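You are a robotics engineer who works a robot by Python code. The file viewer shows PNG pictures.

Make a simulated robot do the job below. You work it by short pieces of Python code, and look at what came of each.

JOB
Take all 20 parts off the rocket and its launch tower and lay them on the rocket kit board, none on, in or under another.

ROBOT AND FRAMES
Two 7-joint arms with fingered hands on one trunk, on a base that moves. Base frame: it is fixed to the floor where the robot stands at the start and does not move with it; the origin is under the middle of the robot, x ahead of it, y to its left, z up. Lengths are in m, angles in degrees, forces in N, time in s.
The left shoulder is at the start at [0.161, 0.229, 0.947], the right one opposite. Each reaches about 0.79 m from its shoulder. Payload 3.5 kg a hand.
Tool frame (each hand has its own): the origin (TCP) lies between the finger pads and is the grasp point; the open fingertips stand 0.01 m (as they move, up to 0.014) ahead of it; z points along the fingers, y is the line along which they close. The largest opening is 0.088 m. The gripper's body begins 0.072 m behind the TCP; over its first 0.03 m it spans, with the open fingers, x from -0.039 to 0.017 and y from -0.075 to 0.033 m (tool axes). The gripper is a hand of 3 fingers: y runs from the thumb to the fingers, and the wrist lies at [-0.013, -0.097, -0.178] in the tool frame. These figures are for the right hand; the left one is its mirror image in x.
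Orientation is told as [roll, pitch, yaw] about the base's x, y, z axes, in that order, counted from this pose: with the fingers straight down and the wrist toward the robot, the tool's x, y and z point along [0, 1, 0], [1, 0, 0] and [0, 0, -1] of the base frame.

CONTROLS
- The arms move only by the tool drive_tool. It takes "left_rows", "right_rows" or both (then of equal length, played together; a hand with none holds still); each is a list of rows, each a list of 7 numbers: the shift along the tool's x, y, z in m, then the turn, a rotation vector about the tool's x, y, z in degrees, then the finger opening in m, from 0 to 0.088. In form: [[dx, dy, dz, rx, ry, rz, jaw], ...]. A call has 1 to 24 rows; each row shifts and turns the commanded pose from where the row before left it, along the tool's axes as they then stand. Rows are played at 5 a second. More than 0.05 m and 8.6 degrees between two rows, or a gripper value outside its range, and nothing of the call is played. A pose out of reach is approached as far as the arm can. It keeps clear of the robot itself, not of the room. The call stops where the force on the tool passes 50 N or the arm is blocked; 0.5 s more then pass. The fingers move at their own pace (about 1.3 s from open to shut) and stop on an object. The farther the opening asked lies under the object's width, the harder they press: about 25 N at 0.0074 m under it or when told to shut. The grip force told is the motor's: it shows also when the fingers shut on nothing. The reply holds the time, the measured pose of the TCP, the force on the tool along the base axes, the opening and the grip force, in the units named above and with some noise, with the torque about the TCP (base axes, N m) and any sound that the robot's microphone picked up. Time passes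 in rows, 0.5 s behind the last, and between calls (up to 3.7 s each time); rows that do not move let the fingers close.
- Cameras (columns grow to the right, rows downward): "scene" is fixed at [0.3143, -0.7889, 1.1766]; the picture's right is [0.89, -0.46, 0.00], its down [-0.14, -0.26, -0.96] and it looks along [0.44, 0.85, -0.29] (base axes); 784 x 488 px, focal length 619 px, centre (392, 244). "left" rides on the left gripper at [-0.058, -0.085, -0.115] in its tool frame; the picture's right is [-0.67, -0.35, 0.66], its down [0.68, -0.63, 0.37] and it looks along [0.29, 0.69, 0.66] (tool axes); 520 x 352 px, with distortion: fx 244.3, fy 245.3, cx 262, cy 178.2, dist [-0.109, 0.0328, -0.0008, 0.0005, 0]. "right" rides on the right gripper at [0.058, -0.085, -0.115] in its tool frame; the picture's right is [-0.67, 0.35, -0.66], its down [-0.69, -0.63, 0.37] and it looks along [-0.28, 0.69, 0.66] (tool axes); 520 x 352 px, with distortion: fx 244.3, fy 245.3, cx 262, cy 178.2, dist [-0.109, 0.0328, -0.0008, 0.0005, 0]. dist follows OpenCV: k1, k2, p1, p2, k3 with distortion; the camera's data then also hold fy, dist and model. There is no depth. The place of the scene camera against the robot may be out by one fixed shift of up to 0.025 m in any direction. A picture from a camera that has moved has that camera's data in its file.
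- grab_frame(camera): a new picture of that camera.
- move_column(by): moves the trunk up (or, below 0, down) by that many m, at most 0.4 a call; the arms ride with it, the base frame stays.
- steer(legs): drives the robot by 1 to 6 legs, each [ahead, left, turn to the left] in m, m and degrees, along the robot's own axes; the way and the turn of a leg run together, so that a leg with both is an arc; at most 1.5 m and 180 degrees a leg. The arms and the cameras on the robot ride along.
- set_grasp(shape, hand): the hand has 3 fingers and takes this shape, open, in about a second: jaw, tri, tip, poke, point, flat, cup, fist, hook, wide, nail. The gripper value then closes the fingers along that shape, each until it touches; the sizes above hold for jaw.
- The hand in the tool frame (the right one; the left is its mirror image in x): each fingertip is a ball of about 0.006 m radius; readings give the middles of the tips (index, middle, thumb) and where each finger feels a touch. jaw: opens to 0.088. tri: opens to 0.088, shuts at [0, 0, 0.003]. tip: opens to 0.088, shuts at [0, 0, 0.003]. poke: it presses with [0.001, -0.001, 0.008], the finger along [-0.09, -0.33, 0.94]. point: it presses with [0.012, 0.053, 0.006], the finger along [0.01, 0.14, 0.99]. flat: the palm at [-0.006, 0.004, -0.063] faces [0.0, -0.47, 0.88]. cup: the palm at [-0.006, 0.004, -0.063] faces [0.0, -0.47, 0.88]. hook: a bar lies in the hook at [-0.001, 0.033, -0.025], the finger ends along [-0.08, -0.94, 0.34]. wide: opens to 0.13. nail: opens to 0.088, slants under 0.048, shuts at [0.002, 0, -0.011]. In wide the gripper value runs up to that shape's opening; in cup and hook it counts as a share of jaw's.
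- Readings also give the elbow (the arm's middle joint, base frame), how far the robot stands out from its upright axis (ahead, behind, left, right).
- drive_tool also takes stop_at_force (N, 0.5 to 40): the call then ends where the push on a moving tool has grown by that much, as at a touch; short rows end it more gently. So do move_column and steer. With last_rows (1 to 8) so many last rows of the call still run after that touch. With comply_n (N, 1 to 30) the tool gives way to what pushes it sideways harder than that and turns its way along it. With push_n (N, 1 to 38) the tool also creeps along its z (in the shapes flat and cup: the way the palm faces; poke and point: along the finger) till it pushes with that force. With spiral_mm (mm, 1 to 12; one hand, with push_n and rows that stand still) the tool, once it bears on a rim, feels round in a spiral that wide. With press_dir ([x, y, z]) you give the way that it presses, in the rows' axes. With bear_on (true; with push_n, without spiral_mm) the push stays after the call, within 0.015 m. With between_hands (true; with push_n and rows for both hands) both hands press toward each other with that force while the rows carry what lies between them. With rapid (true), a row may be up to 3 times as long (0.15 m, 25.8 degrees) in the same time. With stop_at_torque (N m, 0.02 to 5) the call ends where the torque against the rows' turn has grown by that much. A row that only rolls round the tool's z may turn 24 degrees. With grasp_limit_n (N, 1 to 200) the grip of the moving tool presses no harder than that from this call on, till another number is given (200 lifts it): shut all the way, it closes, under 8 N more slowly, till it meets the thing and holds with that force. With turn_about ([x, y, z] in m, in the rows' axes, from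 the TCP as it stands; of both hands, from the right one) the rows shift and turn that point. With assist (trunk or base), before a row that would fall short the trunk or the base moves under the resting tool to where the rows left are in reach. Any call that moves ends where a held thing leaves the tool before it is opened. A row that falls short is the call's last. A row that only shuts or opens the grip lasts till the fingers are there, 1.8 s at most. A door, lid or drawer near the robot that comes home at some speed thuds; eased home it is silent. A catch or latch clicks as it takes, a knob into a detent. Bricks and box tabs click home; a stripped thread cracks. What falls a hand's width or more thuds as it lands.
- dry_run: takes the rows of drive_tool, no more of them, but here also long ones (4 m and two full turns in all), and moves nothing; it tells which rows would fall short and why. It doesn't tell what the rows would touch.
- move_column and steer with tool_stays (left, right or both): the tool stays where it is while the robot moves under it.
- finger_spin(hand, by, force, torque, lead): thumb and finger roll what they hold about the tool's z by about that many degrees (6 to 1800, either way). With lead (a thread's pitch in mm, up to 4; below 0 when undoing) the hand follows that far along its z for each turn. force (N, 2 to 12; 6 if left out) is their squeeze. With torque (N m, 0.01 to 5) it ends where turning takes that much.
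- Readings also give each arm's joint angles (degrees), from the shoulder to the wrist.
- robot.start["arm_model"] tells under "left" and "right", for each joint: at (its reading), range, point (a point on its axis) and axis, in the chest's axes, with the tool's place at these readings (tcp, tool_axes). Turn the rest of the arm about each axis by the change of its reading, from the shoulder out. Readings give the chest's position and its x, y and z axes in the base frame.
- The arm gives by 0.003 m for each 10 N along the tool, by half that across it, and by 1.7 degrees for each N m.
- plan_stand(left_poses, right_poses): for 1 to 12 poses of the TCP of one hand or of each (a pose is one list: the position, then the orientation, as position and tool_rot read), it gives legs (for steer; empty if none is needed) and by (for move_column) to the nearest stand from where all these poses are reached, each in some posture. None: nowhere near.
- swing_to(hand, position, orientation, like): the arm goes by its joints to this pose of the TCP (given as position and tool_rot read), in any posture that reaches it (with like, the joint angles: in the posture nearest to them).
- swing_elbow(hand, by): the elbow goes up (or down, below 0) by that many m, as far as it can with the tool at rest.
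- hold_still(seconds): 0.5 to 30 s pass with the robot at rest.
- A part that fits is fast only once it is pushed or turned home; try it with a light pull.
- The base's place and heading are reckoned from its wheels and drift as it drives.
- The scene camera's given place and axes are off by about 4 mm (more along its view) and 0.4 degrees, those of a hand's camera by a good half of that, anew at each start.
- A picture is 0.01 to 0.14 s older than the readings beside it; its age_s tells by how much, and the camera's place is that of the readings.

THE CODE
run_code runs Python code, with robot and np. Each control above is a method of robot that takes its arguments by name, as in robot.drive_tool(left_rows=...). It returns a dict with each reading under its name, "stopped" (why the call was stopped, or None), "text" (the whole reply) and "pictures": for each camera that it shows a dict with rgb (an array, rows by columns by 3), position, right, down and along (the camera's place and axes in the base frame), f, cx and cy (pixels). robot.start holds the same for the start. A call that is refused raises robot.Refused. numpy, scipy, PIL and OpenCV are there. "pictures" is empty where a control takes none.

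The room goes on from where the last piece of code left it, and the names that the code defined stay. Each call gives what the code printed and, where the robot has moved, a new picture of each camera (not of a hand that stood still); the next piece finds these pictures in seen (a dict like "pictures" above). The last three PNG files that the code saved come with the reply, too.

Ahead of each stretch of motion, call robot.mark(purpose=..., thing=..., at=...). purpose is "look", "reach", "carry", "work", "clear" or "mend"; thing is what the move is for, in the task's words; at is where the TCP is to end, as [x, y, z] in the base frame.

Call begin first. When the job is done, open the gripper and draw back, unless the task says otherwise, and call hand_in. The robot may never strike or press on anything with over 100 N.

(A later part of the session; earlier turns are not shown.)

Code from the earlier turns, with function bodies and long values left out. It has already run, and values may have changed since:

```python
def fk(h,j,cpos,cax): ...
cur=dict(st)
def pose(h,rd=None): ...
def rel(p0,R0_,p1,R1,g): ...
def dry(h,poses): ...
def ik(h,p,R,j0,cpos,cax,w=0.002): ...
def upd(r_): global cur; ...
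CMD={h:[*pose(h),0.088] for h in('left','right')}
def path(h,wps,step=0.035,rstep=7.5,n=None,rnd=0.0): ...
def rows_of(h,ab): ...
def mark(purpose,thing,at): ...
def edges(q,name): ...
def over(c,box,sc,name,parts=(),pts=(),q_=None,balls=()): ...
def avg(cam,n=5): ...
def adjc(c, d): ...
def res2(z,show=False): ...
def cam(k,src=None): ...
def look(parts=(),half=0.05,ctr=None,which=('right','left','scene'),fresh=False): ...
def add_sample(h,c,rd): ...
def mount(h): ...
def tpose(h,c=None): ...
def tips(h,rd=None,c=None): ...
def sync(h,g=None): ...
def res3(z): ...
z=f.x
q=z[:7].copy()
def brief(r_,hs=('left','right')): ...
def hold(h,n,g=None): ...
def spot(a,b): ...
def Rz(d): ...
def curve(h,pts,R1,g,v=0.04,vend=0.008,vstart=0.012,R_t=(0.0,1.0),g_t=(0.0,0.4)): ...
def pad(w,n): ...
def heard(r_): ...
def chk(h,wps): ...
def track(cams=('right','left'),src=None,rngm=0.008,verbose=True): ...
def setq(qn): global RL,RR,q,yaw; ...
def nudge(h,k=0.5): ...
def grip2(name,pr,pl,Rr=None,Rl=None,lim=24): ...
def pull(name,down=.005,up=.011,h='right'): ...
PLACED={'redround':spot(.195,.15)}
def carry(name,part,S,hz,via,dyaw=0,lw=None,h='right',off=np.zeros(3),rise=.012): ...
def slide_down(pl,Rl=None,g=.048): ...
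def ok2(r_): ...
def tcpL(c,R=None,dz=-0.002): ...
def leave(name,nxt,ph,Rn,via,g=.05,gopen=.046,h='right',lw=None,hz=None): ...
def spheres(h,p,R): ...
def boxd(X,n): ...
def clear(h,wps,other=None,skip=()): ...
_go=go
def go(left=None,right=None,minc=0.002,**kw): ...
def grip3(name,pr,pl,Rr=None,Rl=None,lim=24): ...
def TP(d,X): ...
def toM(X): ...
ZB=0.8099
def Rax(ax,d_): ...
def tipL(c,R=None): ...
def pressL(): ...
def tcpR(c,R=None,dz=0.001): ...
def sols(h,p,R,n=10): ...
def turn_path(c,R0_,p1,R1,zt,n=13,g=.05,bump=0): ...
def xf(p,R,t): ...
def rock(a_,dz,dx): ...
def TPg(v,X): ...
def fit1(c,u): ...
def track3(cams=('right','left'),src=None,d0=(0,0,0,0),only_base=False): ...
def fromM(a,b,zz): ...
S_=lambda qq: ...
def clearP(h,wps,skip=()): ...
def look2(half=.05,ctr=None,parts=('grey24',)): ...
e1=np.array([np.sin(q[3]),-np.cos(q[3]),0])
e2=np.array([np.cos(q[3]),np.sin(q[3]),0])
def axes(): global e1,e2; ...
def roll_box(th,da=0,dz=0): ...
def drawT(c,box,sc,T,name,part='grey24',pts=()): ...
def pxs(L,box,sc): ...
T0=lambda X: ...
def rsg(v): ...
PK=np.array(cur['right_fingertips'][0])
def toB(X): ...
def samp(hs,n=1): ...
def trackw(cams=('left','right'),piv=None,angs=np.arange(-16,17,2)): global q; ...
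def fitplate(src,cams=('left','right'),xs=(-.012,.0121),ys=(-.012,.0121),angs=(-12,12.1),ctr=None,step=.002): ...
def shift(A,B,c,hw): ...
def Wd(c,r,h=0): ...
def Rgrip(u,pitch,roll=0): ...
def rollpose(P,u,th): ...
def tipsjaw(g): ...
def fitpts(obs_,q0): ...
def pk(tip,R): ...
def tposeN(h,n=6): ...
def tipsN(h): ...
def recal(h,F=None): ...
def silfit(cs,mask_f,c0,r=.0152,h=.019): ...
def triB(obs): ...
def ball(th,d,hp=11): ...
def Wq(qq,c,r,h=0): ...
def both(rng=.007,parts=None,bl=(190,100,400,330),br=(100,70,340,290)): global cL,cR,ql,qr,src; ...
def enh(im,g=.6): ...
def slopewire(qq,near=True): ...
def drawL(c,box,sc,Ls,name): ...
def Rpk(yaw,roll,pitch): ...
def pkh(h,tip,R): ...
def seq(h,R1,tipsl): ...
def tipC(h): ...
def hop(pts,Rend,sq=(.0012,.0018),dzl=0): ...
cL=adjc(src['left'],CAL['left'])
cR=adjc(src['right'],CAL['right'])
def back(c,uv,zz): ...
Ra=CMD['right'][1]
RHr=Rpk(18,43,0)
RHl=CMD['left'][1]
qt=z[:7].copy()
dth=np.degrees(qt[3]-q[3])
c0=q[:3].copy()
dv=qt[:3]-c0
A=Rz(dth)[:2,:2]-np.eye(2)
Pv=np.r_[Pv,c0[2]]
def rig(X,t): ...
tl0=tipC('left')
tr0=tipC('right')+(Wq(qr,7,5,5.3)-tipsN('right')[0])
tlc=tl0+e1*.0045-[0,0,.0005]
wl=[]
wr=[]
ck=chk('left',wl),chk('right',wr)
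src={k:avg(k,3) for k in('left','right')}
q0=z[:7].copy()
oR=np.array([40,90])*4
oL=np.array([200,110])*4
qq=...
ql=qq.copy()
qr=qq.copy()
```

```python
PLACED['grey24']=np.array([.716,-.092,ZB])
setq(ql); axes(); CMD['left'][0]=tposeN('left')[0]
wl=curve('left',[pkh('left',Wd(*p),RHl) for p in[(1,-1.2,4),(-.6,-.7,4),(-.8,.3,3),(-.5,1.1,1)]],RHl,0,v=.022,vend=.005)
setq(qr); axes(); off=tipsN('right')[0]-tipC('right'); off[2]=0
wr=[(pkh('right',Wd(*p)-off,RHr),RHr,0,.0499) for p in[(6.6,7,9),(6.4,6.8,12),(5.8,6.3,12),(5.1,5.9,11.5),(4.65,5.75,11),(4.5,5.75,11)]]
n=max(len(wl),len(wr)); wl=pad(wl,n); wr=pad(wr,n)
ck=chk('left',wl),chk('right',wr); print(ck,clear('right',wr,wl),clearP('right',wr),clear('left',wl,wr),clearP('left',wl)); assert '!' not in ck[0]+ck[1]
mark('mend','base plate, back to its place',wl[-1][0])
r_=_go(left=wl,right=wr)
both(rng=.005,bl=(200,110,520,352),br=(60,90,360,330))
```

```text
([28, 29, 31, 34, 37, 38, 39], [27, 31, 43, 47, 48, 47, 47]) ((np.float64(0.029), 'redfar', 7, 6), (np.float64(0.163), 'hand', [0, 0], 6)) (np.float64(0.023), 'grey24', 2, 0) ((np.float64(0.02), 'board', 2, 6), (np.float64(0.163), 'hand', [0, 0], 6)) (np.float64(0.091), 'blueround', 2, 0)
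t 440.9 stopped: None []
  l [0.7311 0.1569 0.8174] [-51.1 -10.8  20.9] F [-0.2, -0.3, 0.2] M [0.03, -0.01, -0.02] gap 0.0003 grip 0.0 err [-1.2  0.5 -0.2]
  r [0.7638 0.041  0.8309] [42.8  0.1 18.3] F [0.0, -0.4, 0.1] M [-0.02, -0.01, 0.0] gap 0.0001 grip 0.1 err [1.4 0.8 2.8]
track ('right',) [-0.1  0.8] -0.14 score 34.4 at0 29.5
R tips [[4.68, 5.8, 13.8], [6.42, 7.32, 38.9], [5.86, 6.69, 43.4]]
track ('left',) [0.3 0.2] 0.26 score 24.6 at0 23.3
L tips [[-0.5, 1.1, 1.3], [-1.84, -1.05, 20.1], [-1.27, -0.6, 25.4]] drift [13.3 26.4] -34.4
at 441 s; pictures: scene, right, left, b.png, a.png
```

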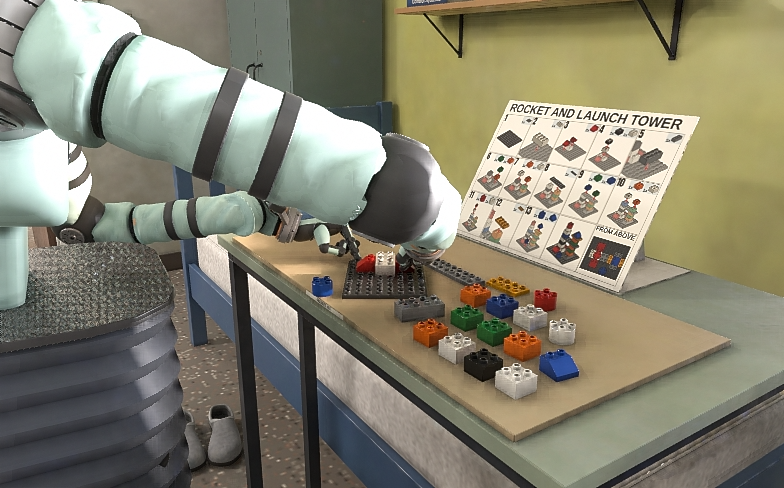

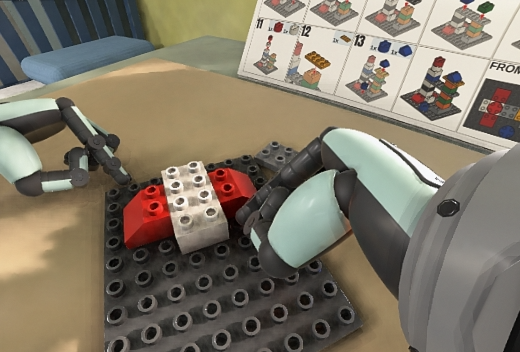

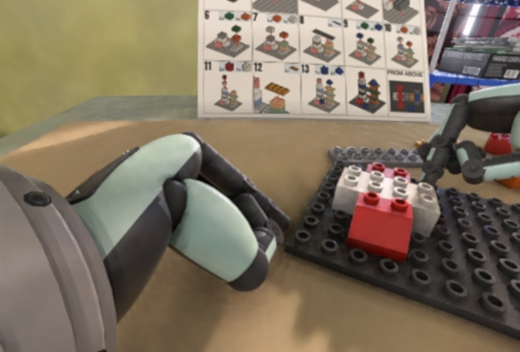

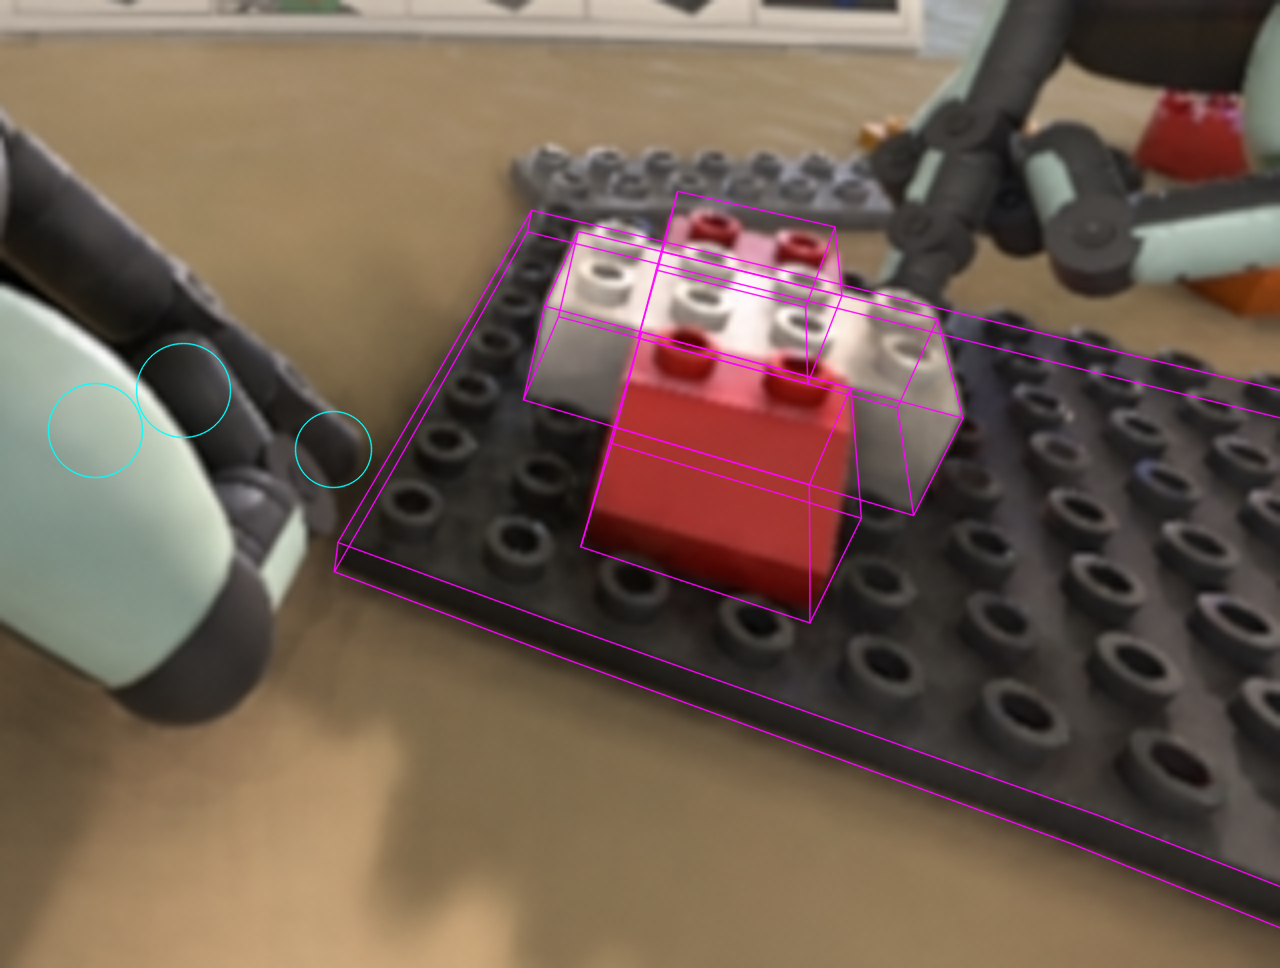

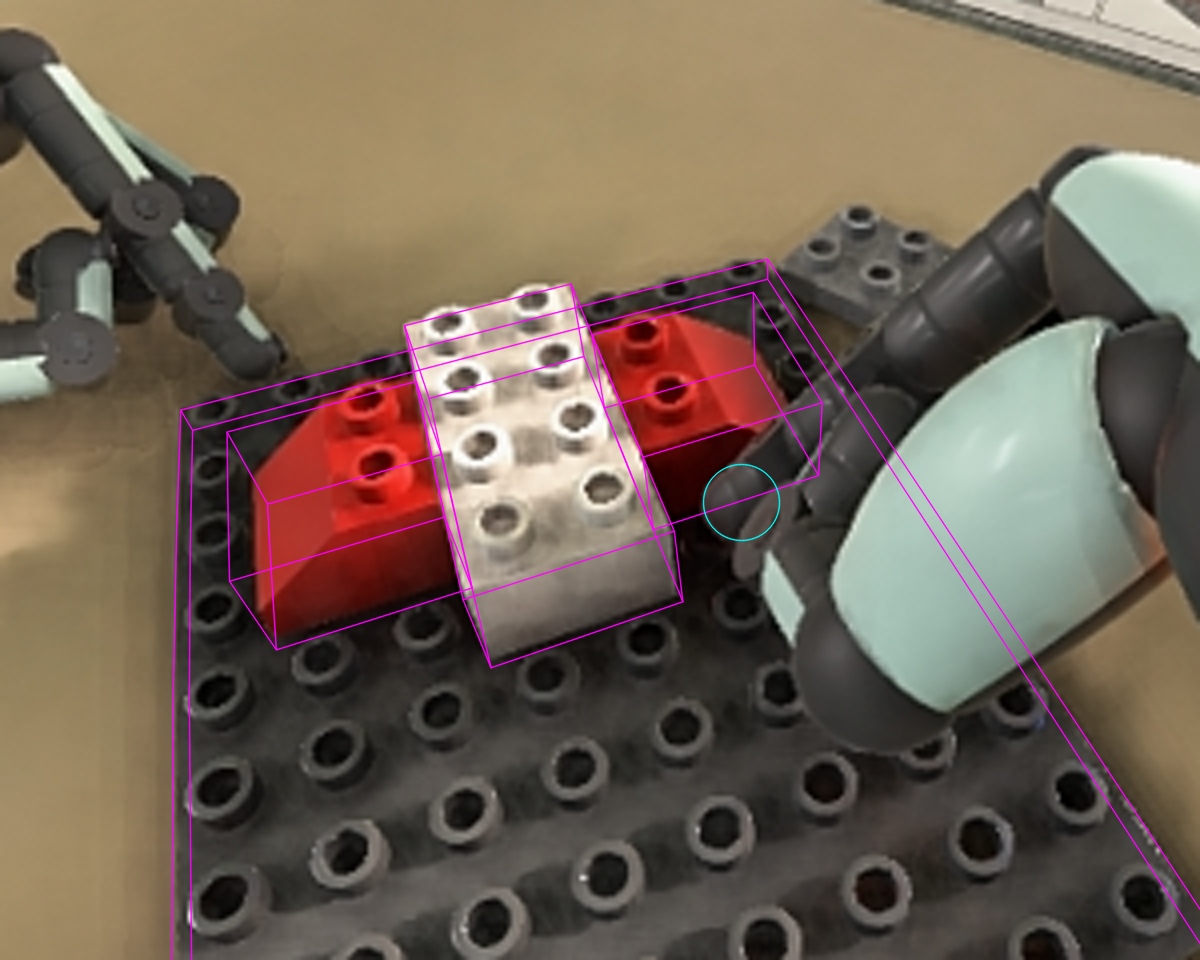

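```python
offL=tipsN('left')[0]-tipC('left'); offR=tipsN('right')[0]-tipC('right')
def qpath(q_,t,dth,L):
    qq=q_.copy()
    for s in (np.arange(40)+.5)/40*t:
        a=q_[3]+np.radians(dth)*s; qq[:2]+=np.array([np.sin(a),-np.cos(a)])*L*t/40
    qq[3]+=np.radians(dth)*t; return qq
dth=34; L=.019; wl=[];wr=[]
for t,cl_,cr_ in[(0,-.35,4.45),(0.02,-.2,4.22),(.12,-.2,4.2),(.27,-.2,4.2),(.44,-.2,4.2),(.61,-.2,4.2),(.78,-.2,4.2),(.92,-.2,4.2),(1,-.2,4.2),(1,-.2,4.2)]:
    wl.append((pkh('left',Wq(qpath(ql,t,dth,L),cl_,1.2,.8)-offL,RHl),RHl,0,.0499)); wr.append((pkh('right',Wq(qpath(qr,t,dth,L),cr_,5.72,11)-offR,RHr),RHr,0,.0499))
qt=qpath(ql,1,dth,L); print(qt[:2]-z[:2],[[Wq(qpath(ql,t,dth,L),*c)[:2].round(3).tolist() for t in(.3,.6,1)] for c in[(10,0),(10,8),(0,0),(0,8)]])
ck=chk('left',wl),chk('right',wr); print(ck,clearP('right',wr),clearP('left',wl)); assert '!' not in ck[0]+ck[1]
mark('mend','base plate, back to its place',wl[-1][0])
r_=_go(left=wl,right=wr)
setq(qt); axes(); src={k:avg(k,3) for k in('left','right')}
qq=fitplate(src,xs=(-.008,.0081),ys=(-.008,.0081),angs=(-9,7.6)); ql=qq.copy(); qr=qq.copy()
both(rng=.004,bl=(200,110,520,352),br=(40,90,360,340))
```

```text
[0.00996317 0.00792908] [[[0.649, -0.007], [0.659, -0.027], [0.678, -0.049]], [[0.77, -0.044], [0.785, -0.041], [0.803, -0.034]], [[0.695, 0.144], [0.678, 0.13], [0.659, 0.108]], [[0.816, 0.107], [0.803, 0.115], [0.785, 0.123]]]
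([39, 38, 37, 35, 34, 32, 31, 30, 29, 29], [47, 46, 47, 49, 50, 51, 52, 53, 52, 52]) (np.float64(0.033), 'bridge', 7, 1) (np.float64(0.081), 'blueround', 2, 8)
t 443.2 stopped: None []
  l [0.6739 0.1171 0.817 ] [-51.1 -10.7  21.1] F [-1.0, 2.8, 2.5] M [-0.02, -0.01, -0.02] gap 0.0003 grip 0.1 err [-2.7  1.2 -0.1]
  r [0.7581 0.0464 0.8255] [42.7  0.  18.2] F [1.3, -2.9, 2.0] M [-0.02, -0.05, -0.03] gap 0.0001 grip 0.0 err [1.  0.5 0.2]
[(np.float32(20.1), 2, 2, np.float64(0.0)), (np.float32(18.7), 6, -2, np.float64(0.0)), (np.float32(16.2), 2, 2, np.float64(1.5)), (np.float32(16.2), 6, -2, np.float64(1.5)), (np.float32(15.3), 6, -4, np.float64(0.0))]
track ('right',) [ 3.3 -4.4] 0.16 score 21.0 at0 2.3
R tips [[4.21, 5.43, 8.4], [6.5, 5.69, 33.5], [5.68, 5.48, 38.0]]
track ('left',) [-0.1 -0.5] 0.15 score 22.1 at0 20.4
L tips [[-0.18, 0.96, 0.4], [-2.48, -0.03, 19.7], [-1.76, 0.02, 25.0]] drift [11.9  9.4] -0.3
at 443 s; pictures: scene, right, left, b.png, a.png
```

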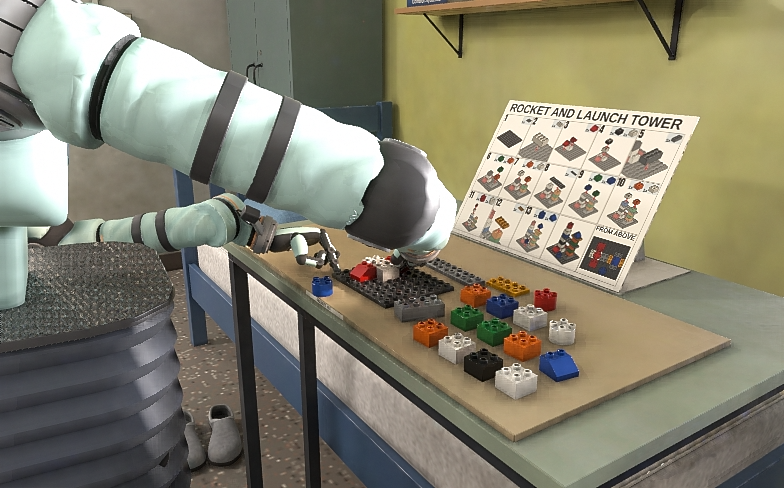

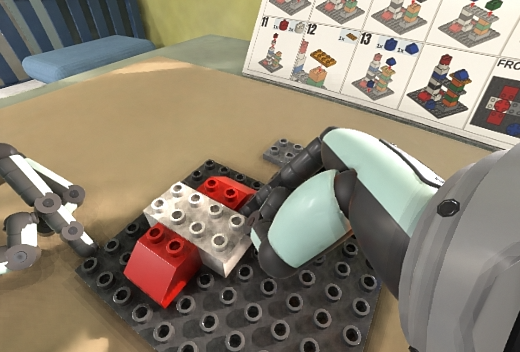

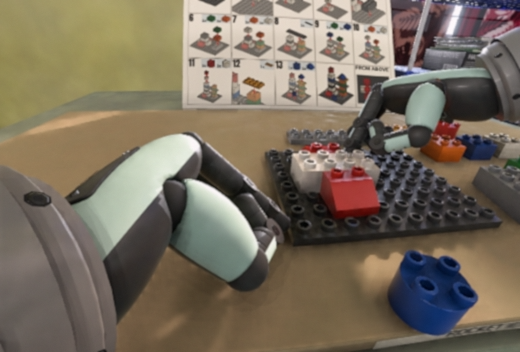

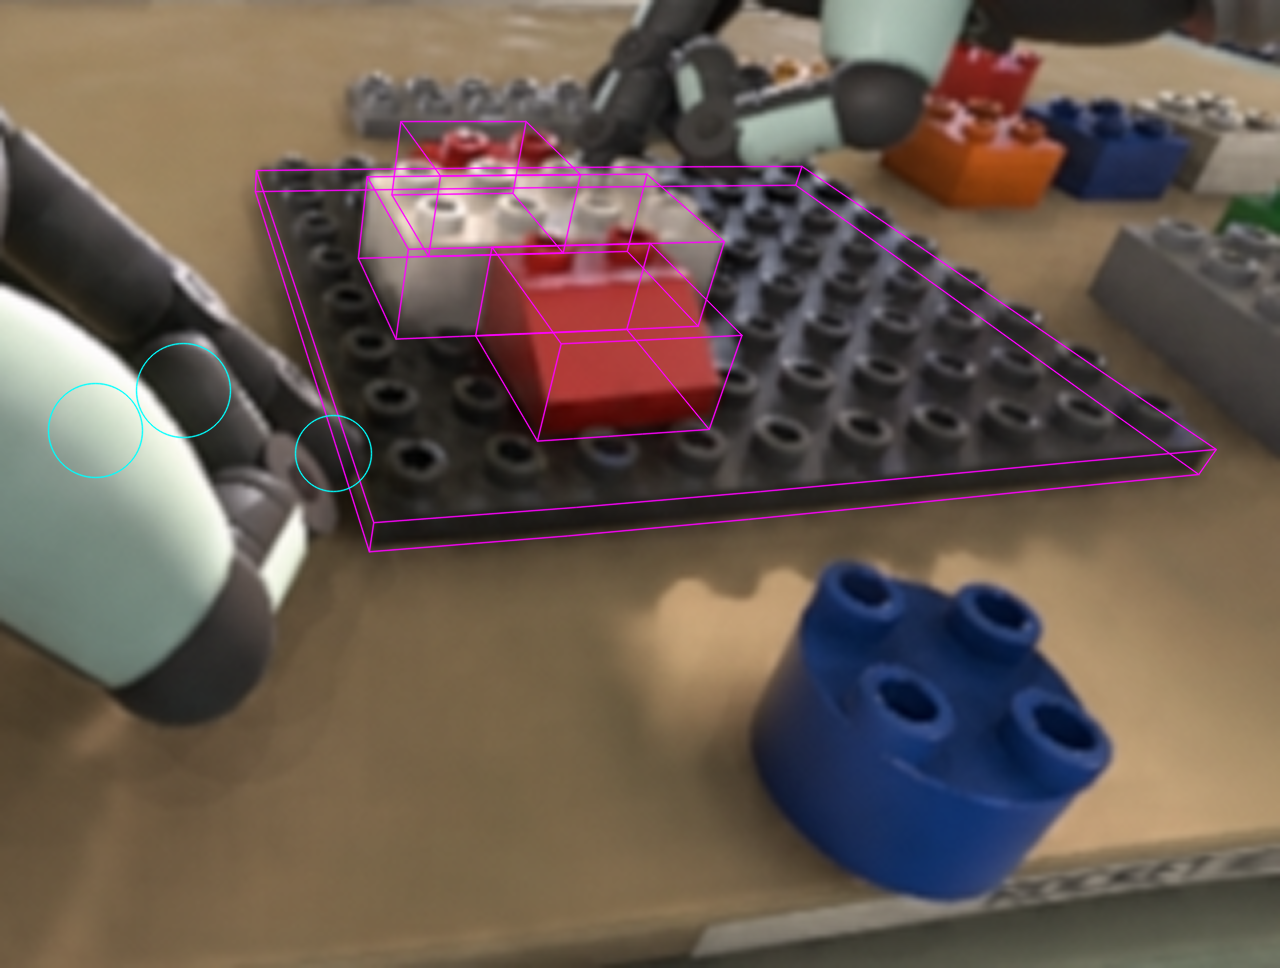

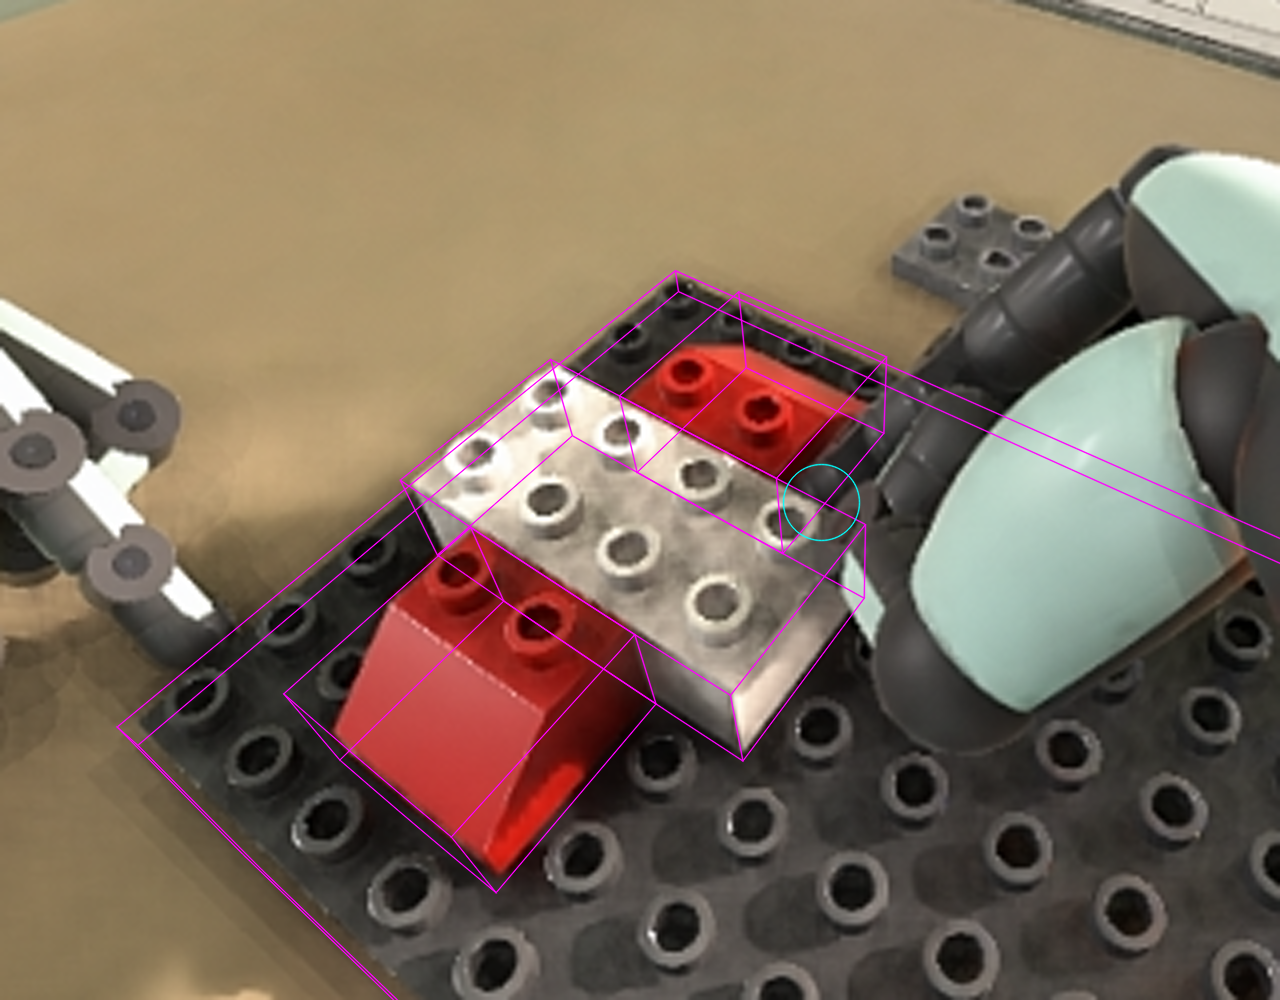

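```python
offL=tipsN('left')[0]-tipC('left'); offR=tipsN('right')[0]-tipC('right'); print(offL*1e3,offR*1e3)
offL=offL*[.6,0,0]; offR=offR*[.5,0,0]
RHr2=Rpk(16,45,0)
wl=[(pkh('left',Wq(ql,*p)-offL,RHl),RHl,0,.0499) for p in[(-.45,1,5),(-.3,1.2,12),(.4,1.8,14),(1.05,2.3,13.5),(1.4,2.42,13),(1.5,2.42,13),(1.5,2.42,13),(1.5,2.42,13),(1.5,2.42,13),(1.5,2.42,13)]]
wr=[(pkh('right',Wq(qr,*p)-offR,RHr2),RHr2,0,.0499) for p in[(4.6,5.6,11),(5.4,5.65,12),(5.75,4.9,12),(5.6,4.1,10),(5.4,4,6),(5.3,4,2),(5.3,3.9,-2),(5.3,3.82,-5.5),(5.3,3.82,-5.5),(5.3,3.82,-5.5)]]
wr[0]=(pkh('right',Wq(qr,4.6,5.6,11)-offR,RHr),RHr,0,.0499)
ck=chk('left',wl),chk('right',wr); print(ck,clear('right',wr[:6],wl),clearP('right',wr[:6])); assert '!' not in ck[0]+ck[1]
mark('reach','near red slope',wl[-1][0])
r_=_go(left=wl,right=wr)
both(rng=.006,bl=(200,130,440,320),br=(100,110,320,300))
```

```text
[-2.15801447  0.96245407 -0.07597223] [1.4998454  0.34125681 0.19526827]
([28, 28, 29, 31, 32, 32, 32, 32, 32, 32], [50, 53, 48, 40, 39, 39, 38, 38, 38, 38]) ((np.float64(0.017), 'base', 7, 5), (np.float64(0.12), 'hand', [0, 0], 5)) (np.float64(0.018), 'grey24', 2, 5)
t 446.0 stopped: None ['left_mean force: [-0.06, 0.03, -0.19]', 'right_mean force: [4.23, -5.51, 16.82]', 'right_touch: [[-0.0014, 0.0024, 0.0069], -, -]']
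  l [0.7007 0.0944 0.8281] [-51.  -10.9  20.9] F [-0.2, 0.4, 0.7] M [0.01, 0.0, 0.02] gap 0.0003 grip 0.1 err [-1.   1.1 -1.5]
  r [0.7381 0.0265 0.8209] [45.3 -0.6 15.7] F [2.9, 0.1, 8.4] M [-0.37, 0.19, 0.17] gap 0.0001 grip 0.1 err [3.5 0.5 9.4]
track ('right',) [-4.9  7.2] 0.36 score 23.6 at0 2.8
R tips [[5.82, 4.21, 4.7], [8.16, 4.29, 26.1], [7.36, 4.25, 32.4]]
track ('left',) [-3.8  4.6] 0.48 score 23.7 at0 2.2
L tips [[1.76, 2.71, 11.5], [-0.55, 1.74, 30.9], [0.18, 1.78, 36.1]] drift [ 8. 14.] 0.2
at 446 s; pictures: scene, right, left, b.png, a.png
```

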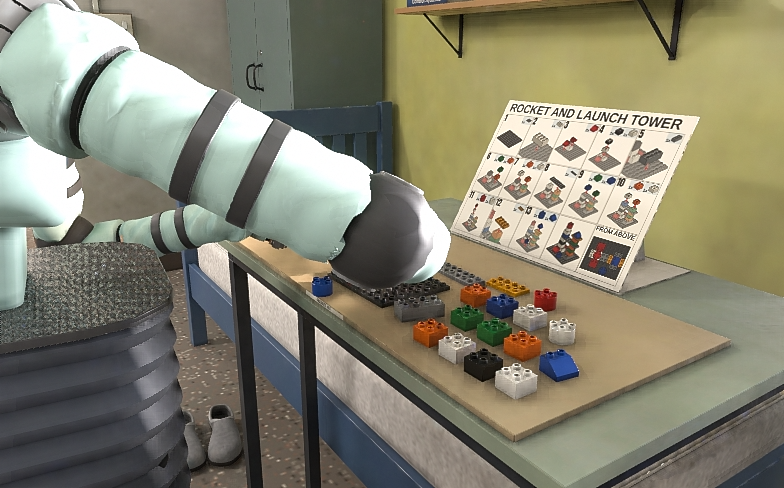

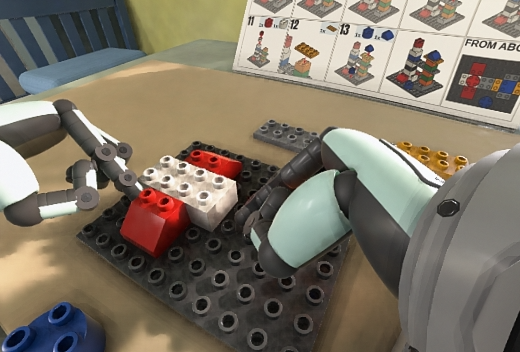

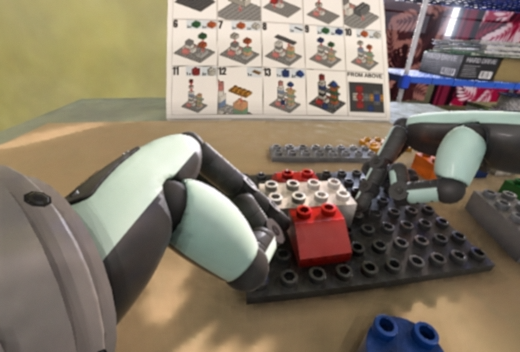

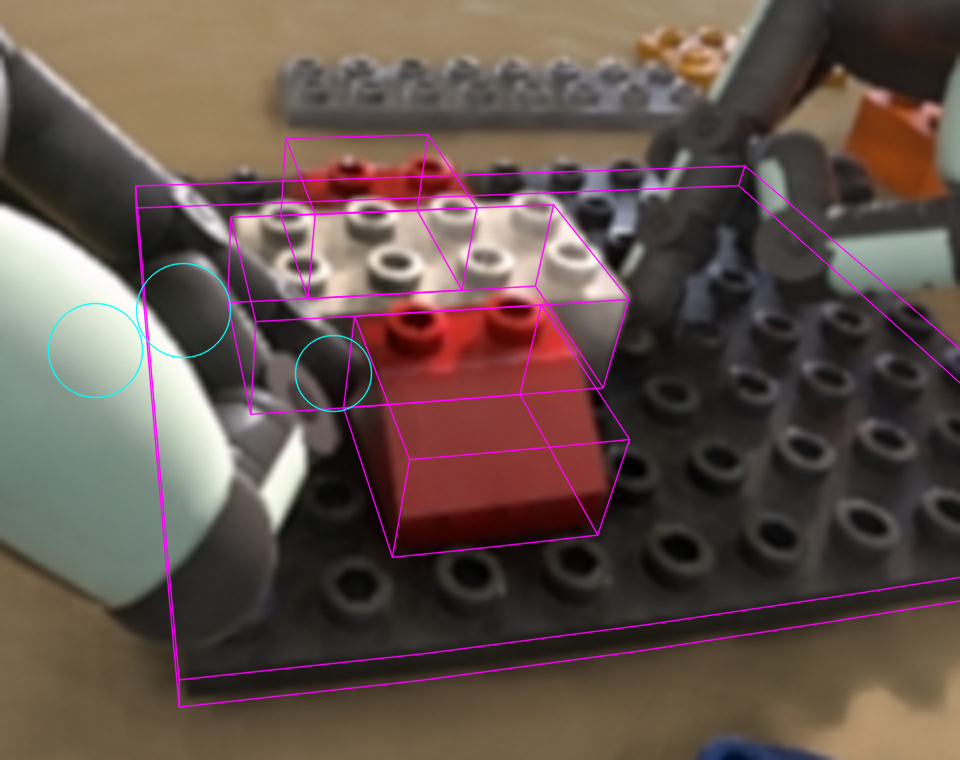

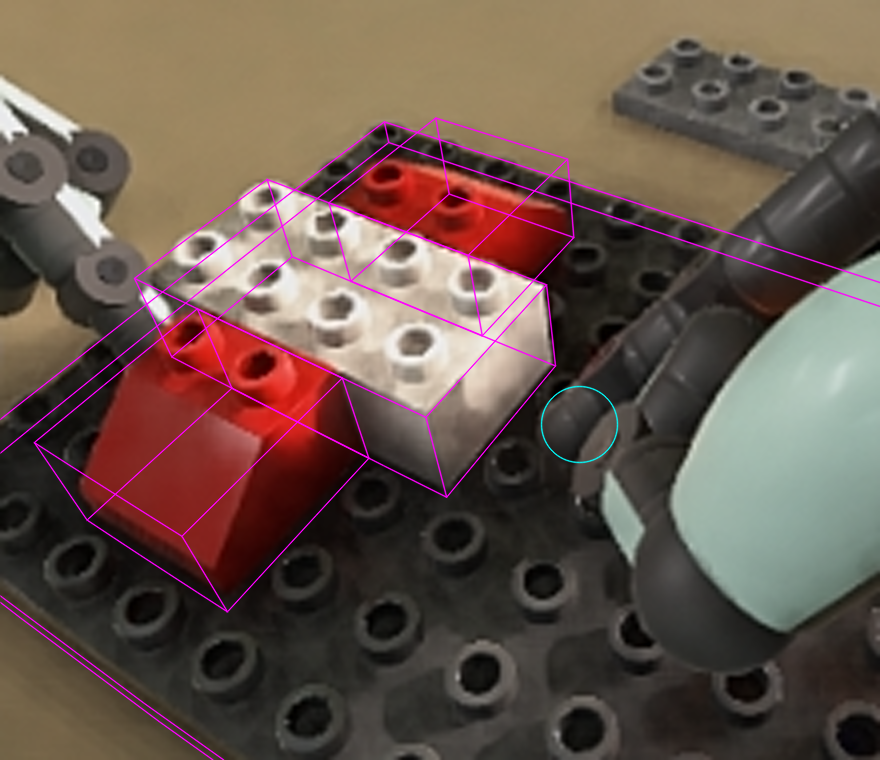

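```python
pl,Rl,_=CMD['left']; pl=pl.copy(); pr,Rr,_=CMD['right']; pr=pr.copy()
wl=[(pl+(e1*a+e2*b+[0,0,c])*1e-3,Rl,0,.0499) for a,b,c in[(-1,-3,1),(0,-4,2),(2,-4,2),(3.5,-4,2),(4,-4,2),(4,-4,2),(4,-4,2)]]
wr=[(pr+(e1*a+e2*b+[0,0,c])*1e-3,Rr,0,.0499) for a,b,c in[(0,0,0),(0,0,0),(-3,0,0),(-7,0,-1),(-10,0,-2),(-10,0,-2),(-10,0,-2)]]
mark('work','near red slope, lever it off its studs',wl[-1][0])
r_=_go(left=wl,right=wr)
both(rng=.006,bl=(200,130,440,320),br=(100,110,320,300))
```

```text
t 447.9 stopped: None ['left_mean force: [-1.37, 6.51, 2.4]', 'right_mean force: [4.48, -11.09, 21.73]']
  l [0.6967 0.0906 0.8313] [-51.  -10.8  21. ] F [-3.4, 8.9, 2.8] M [0.03, -0.06, 0.16] gap 0.0003 grip 0.0 err [-1.6  1.7 -0.3]
  r [0.7379 0.0333 0.8193] [45.3 -0.8 15.5] F [4.9, -18.3, 31.8] M [0.56, -0.29, -0.4] gap 0.0001 grip 0.0 err [ 4.6 -2.6  9.9]
track ('right',) [ 0.6 -1.5] 1.11 score 16.5 at0 6.3
R tips [[5.28, 4.1, 2.1], [7.64, 4.24, 24.6], [6.84, 4.22, 30.9]]
track ('left',) [1.4 0.3] 1.13 score 21.2 at0 7.3
L tips [[1.94, 2.47, 14.5], [-0.38, 1.46, 34.1], [0.34, 1.5, 39.4]] drift [ 9.5 14.3] 1.3
at 448 s; pictures: scene, right, left, b.png, a.png
```

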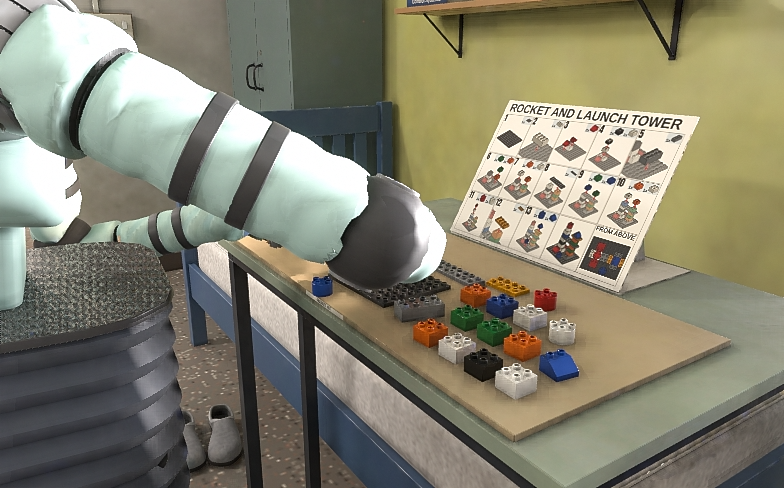

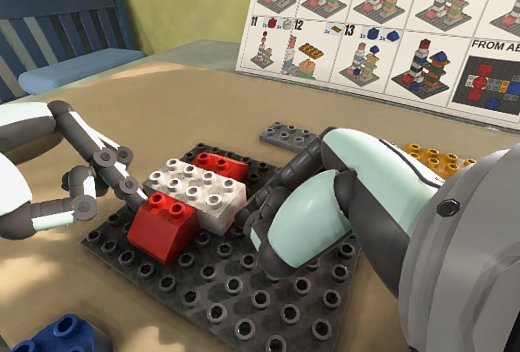

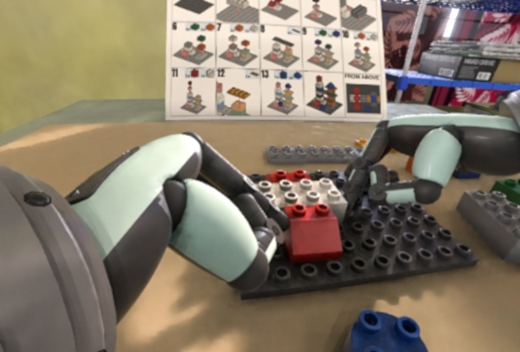

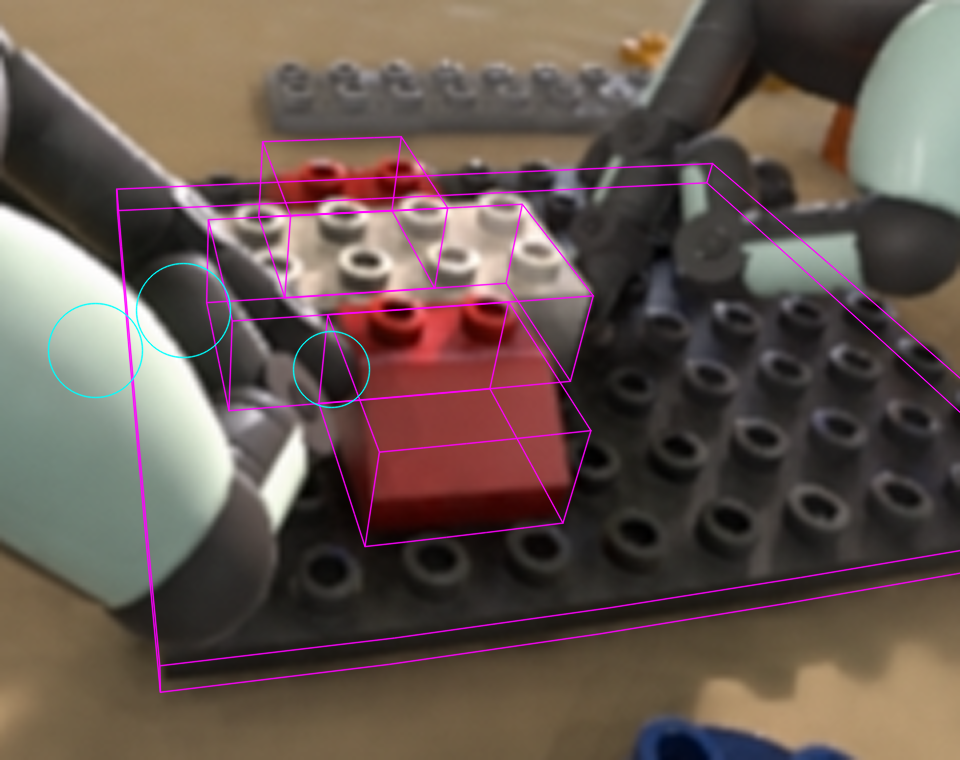

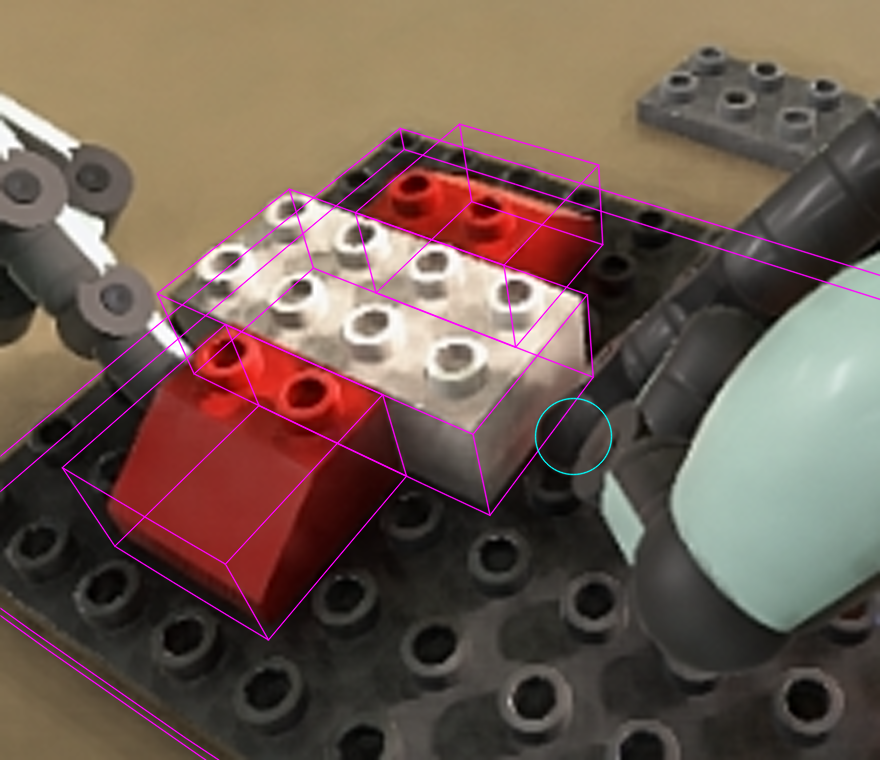

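```python
pl,Rl,_=CMD['left']; pl=pl.copy(); pr,Rr,_=CMD['right']; pr=pr.copy()
wl=[(pl+(e1*a+e2*b+[0,0,c])*1e-3,Rl,0,.0499) for a,b,c in[(-5,0,-1),(-5,0,-5),(1,0,-6.5),(7,0,-8),(7.5,0,-8),(8,0,2),(10,0,12),(11,0,14)]]
wr=[(pr+(e1*a+e2*b+[0,0,c])*1e-3,Rr,0,.0499) for a,b,c in[(2,1,0),(2,1.5,0),(1,1.5,-1),(-1,1.5,-1),(-1,1.5,-1),(-1,1.5,-1),(1,1.5,-1),(3,1.5,0)]]
mark('work','near red slope, lever it off its studs',wl[-1][0])
r_=_go(left=wl,right=wr)
both(rng=.006,bl=(200,130,440,320),br=(100,110,320,300))
```

```text
t 450.0 stopped: None ['heard: pop']
  l [0.6999 0.0762 0.8438] [-51.1 -10.9  20.9] F [-0.4, -0.2, 0.4] M [-0.02, 0.0, 0.0] gap 0.0003 grip 0.0 err [-0.  -1.8 -1.8]
  r [0.7396 0.0327 0.8188] [45.4 -0.8 15.7] F [5.9, -7.2, 32.0] M [0.68, -0.24, -0.37] gap 0.0001 grip 0.1 err [ 4.3 -0.5  9.3]
track ('right',) [ 3.1 -4.6] 2.7 score 12.5 at0 2.0
R tips [[5.02, 4.05, 1.6], [7.37, 4.19, 25.5], [6.58, 4.1, 30.3]]
track ('left',) [ 2.6 -6.1] 2.78 score 16.4 at0 3.4
L tips [[2.39, 2.56, 27.0], [0.02, 1.67, 46.5], [0.75, 1.66, 51.7]] drift [12.1  8.2] 4.1
at 450 s; pictures: scene, left, b.png, a.png
```

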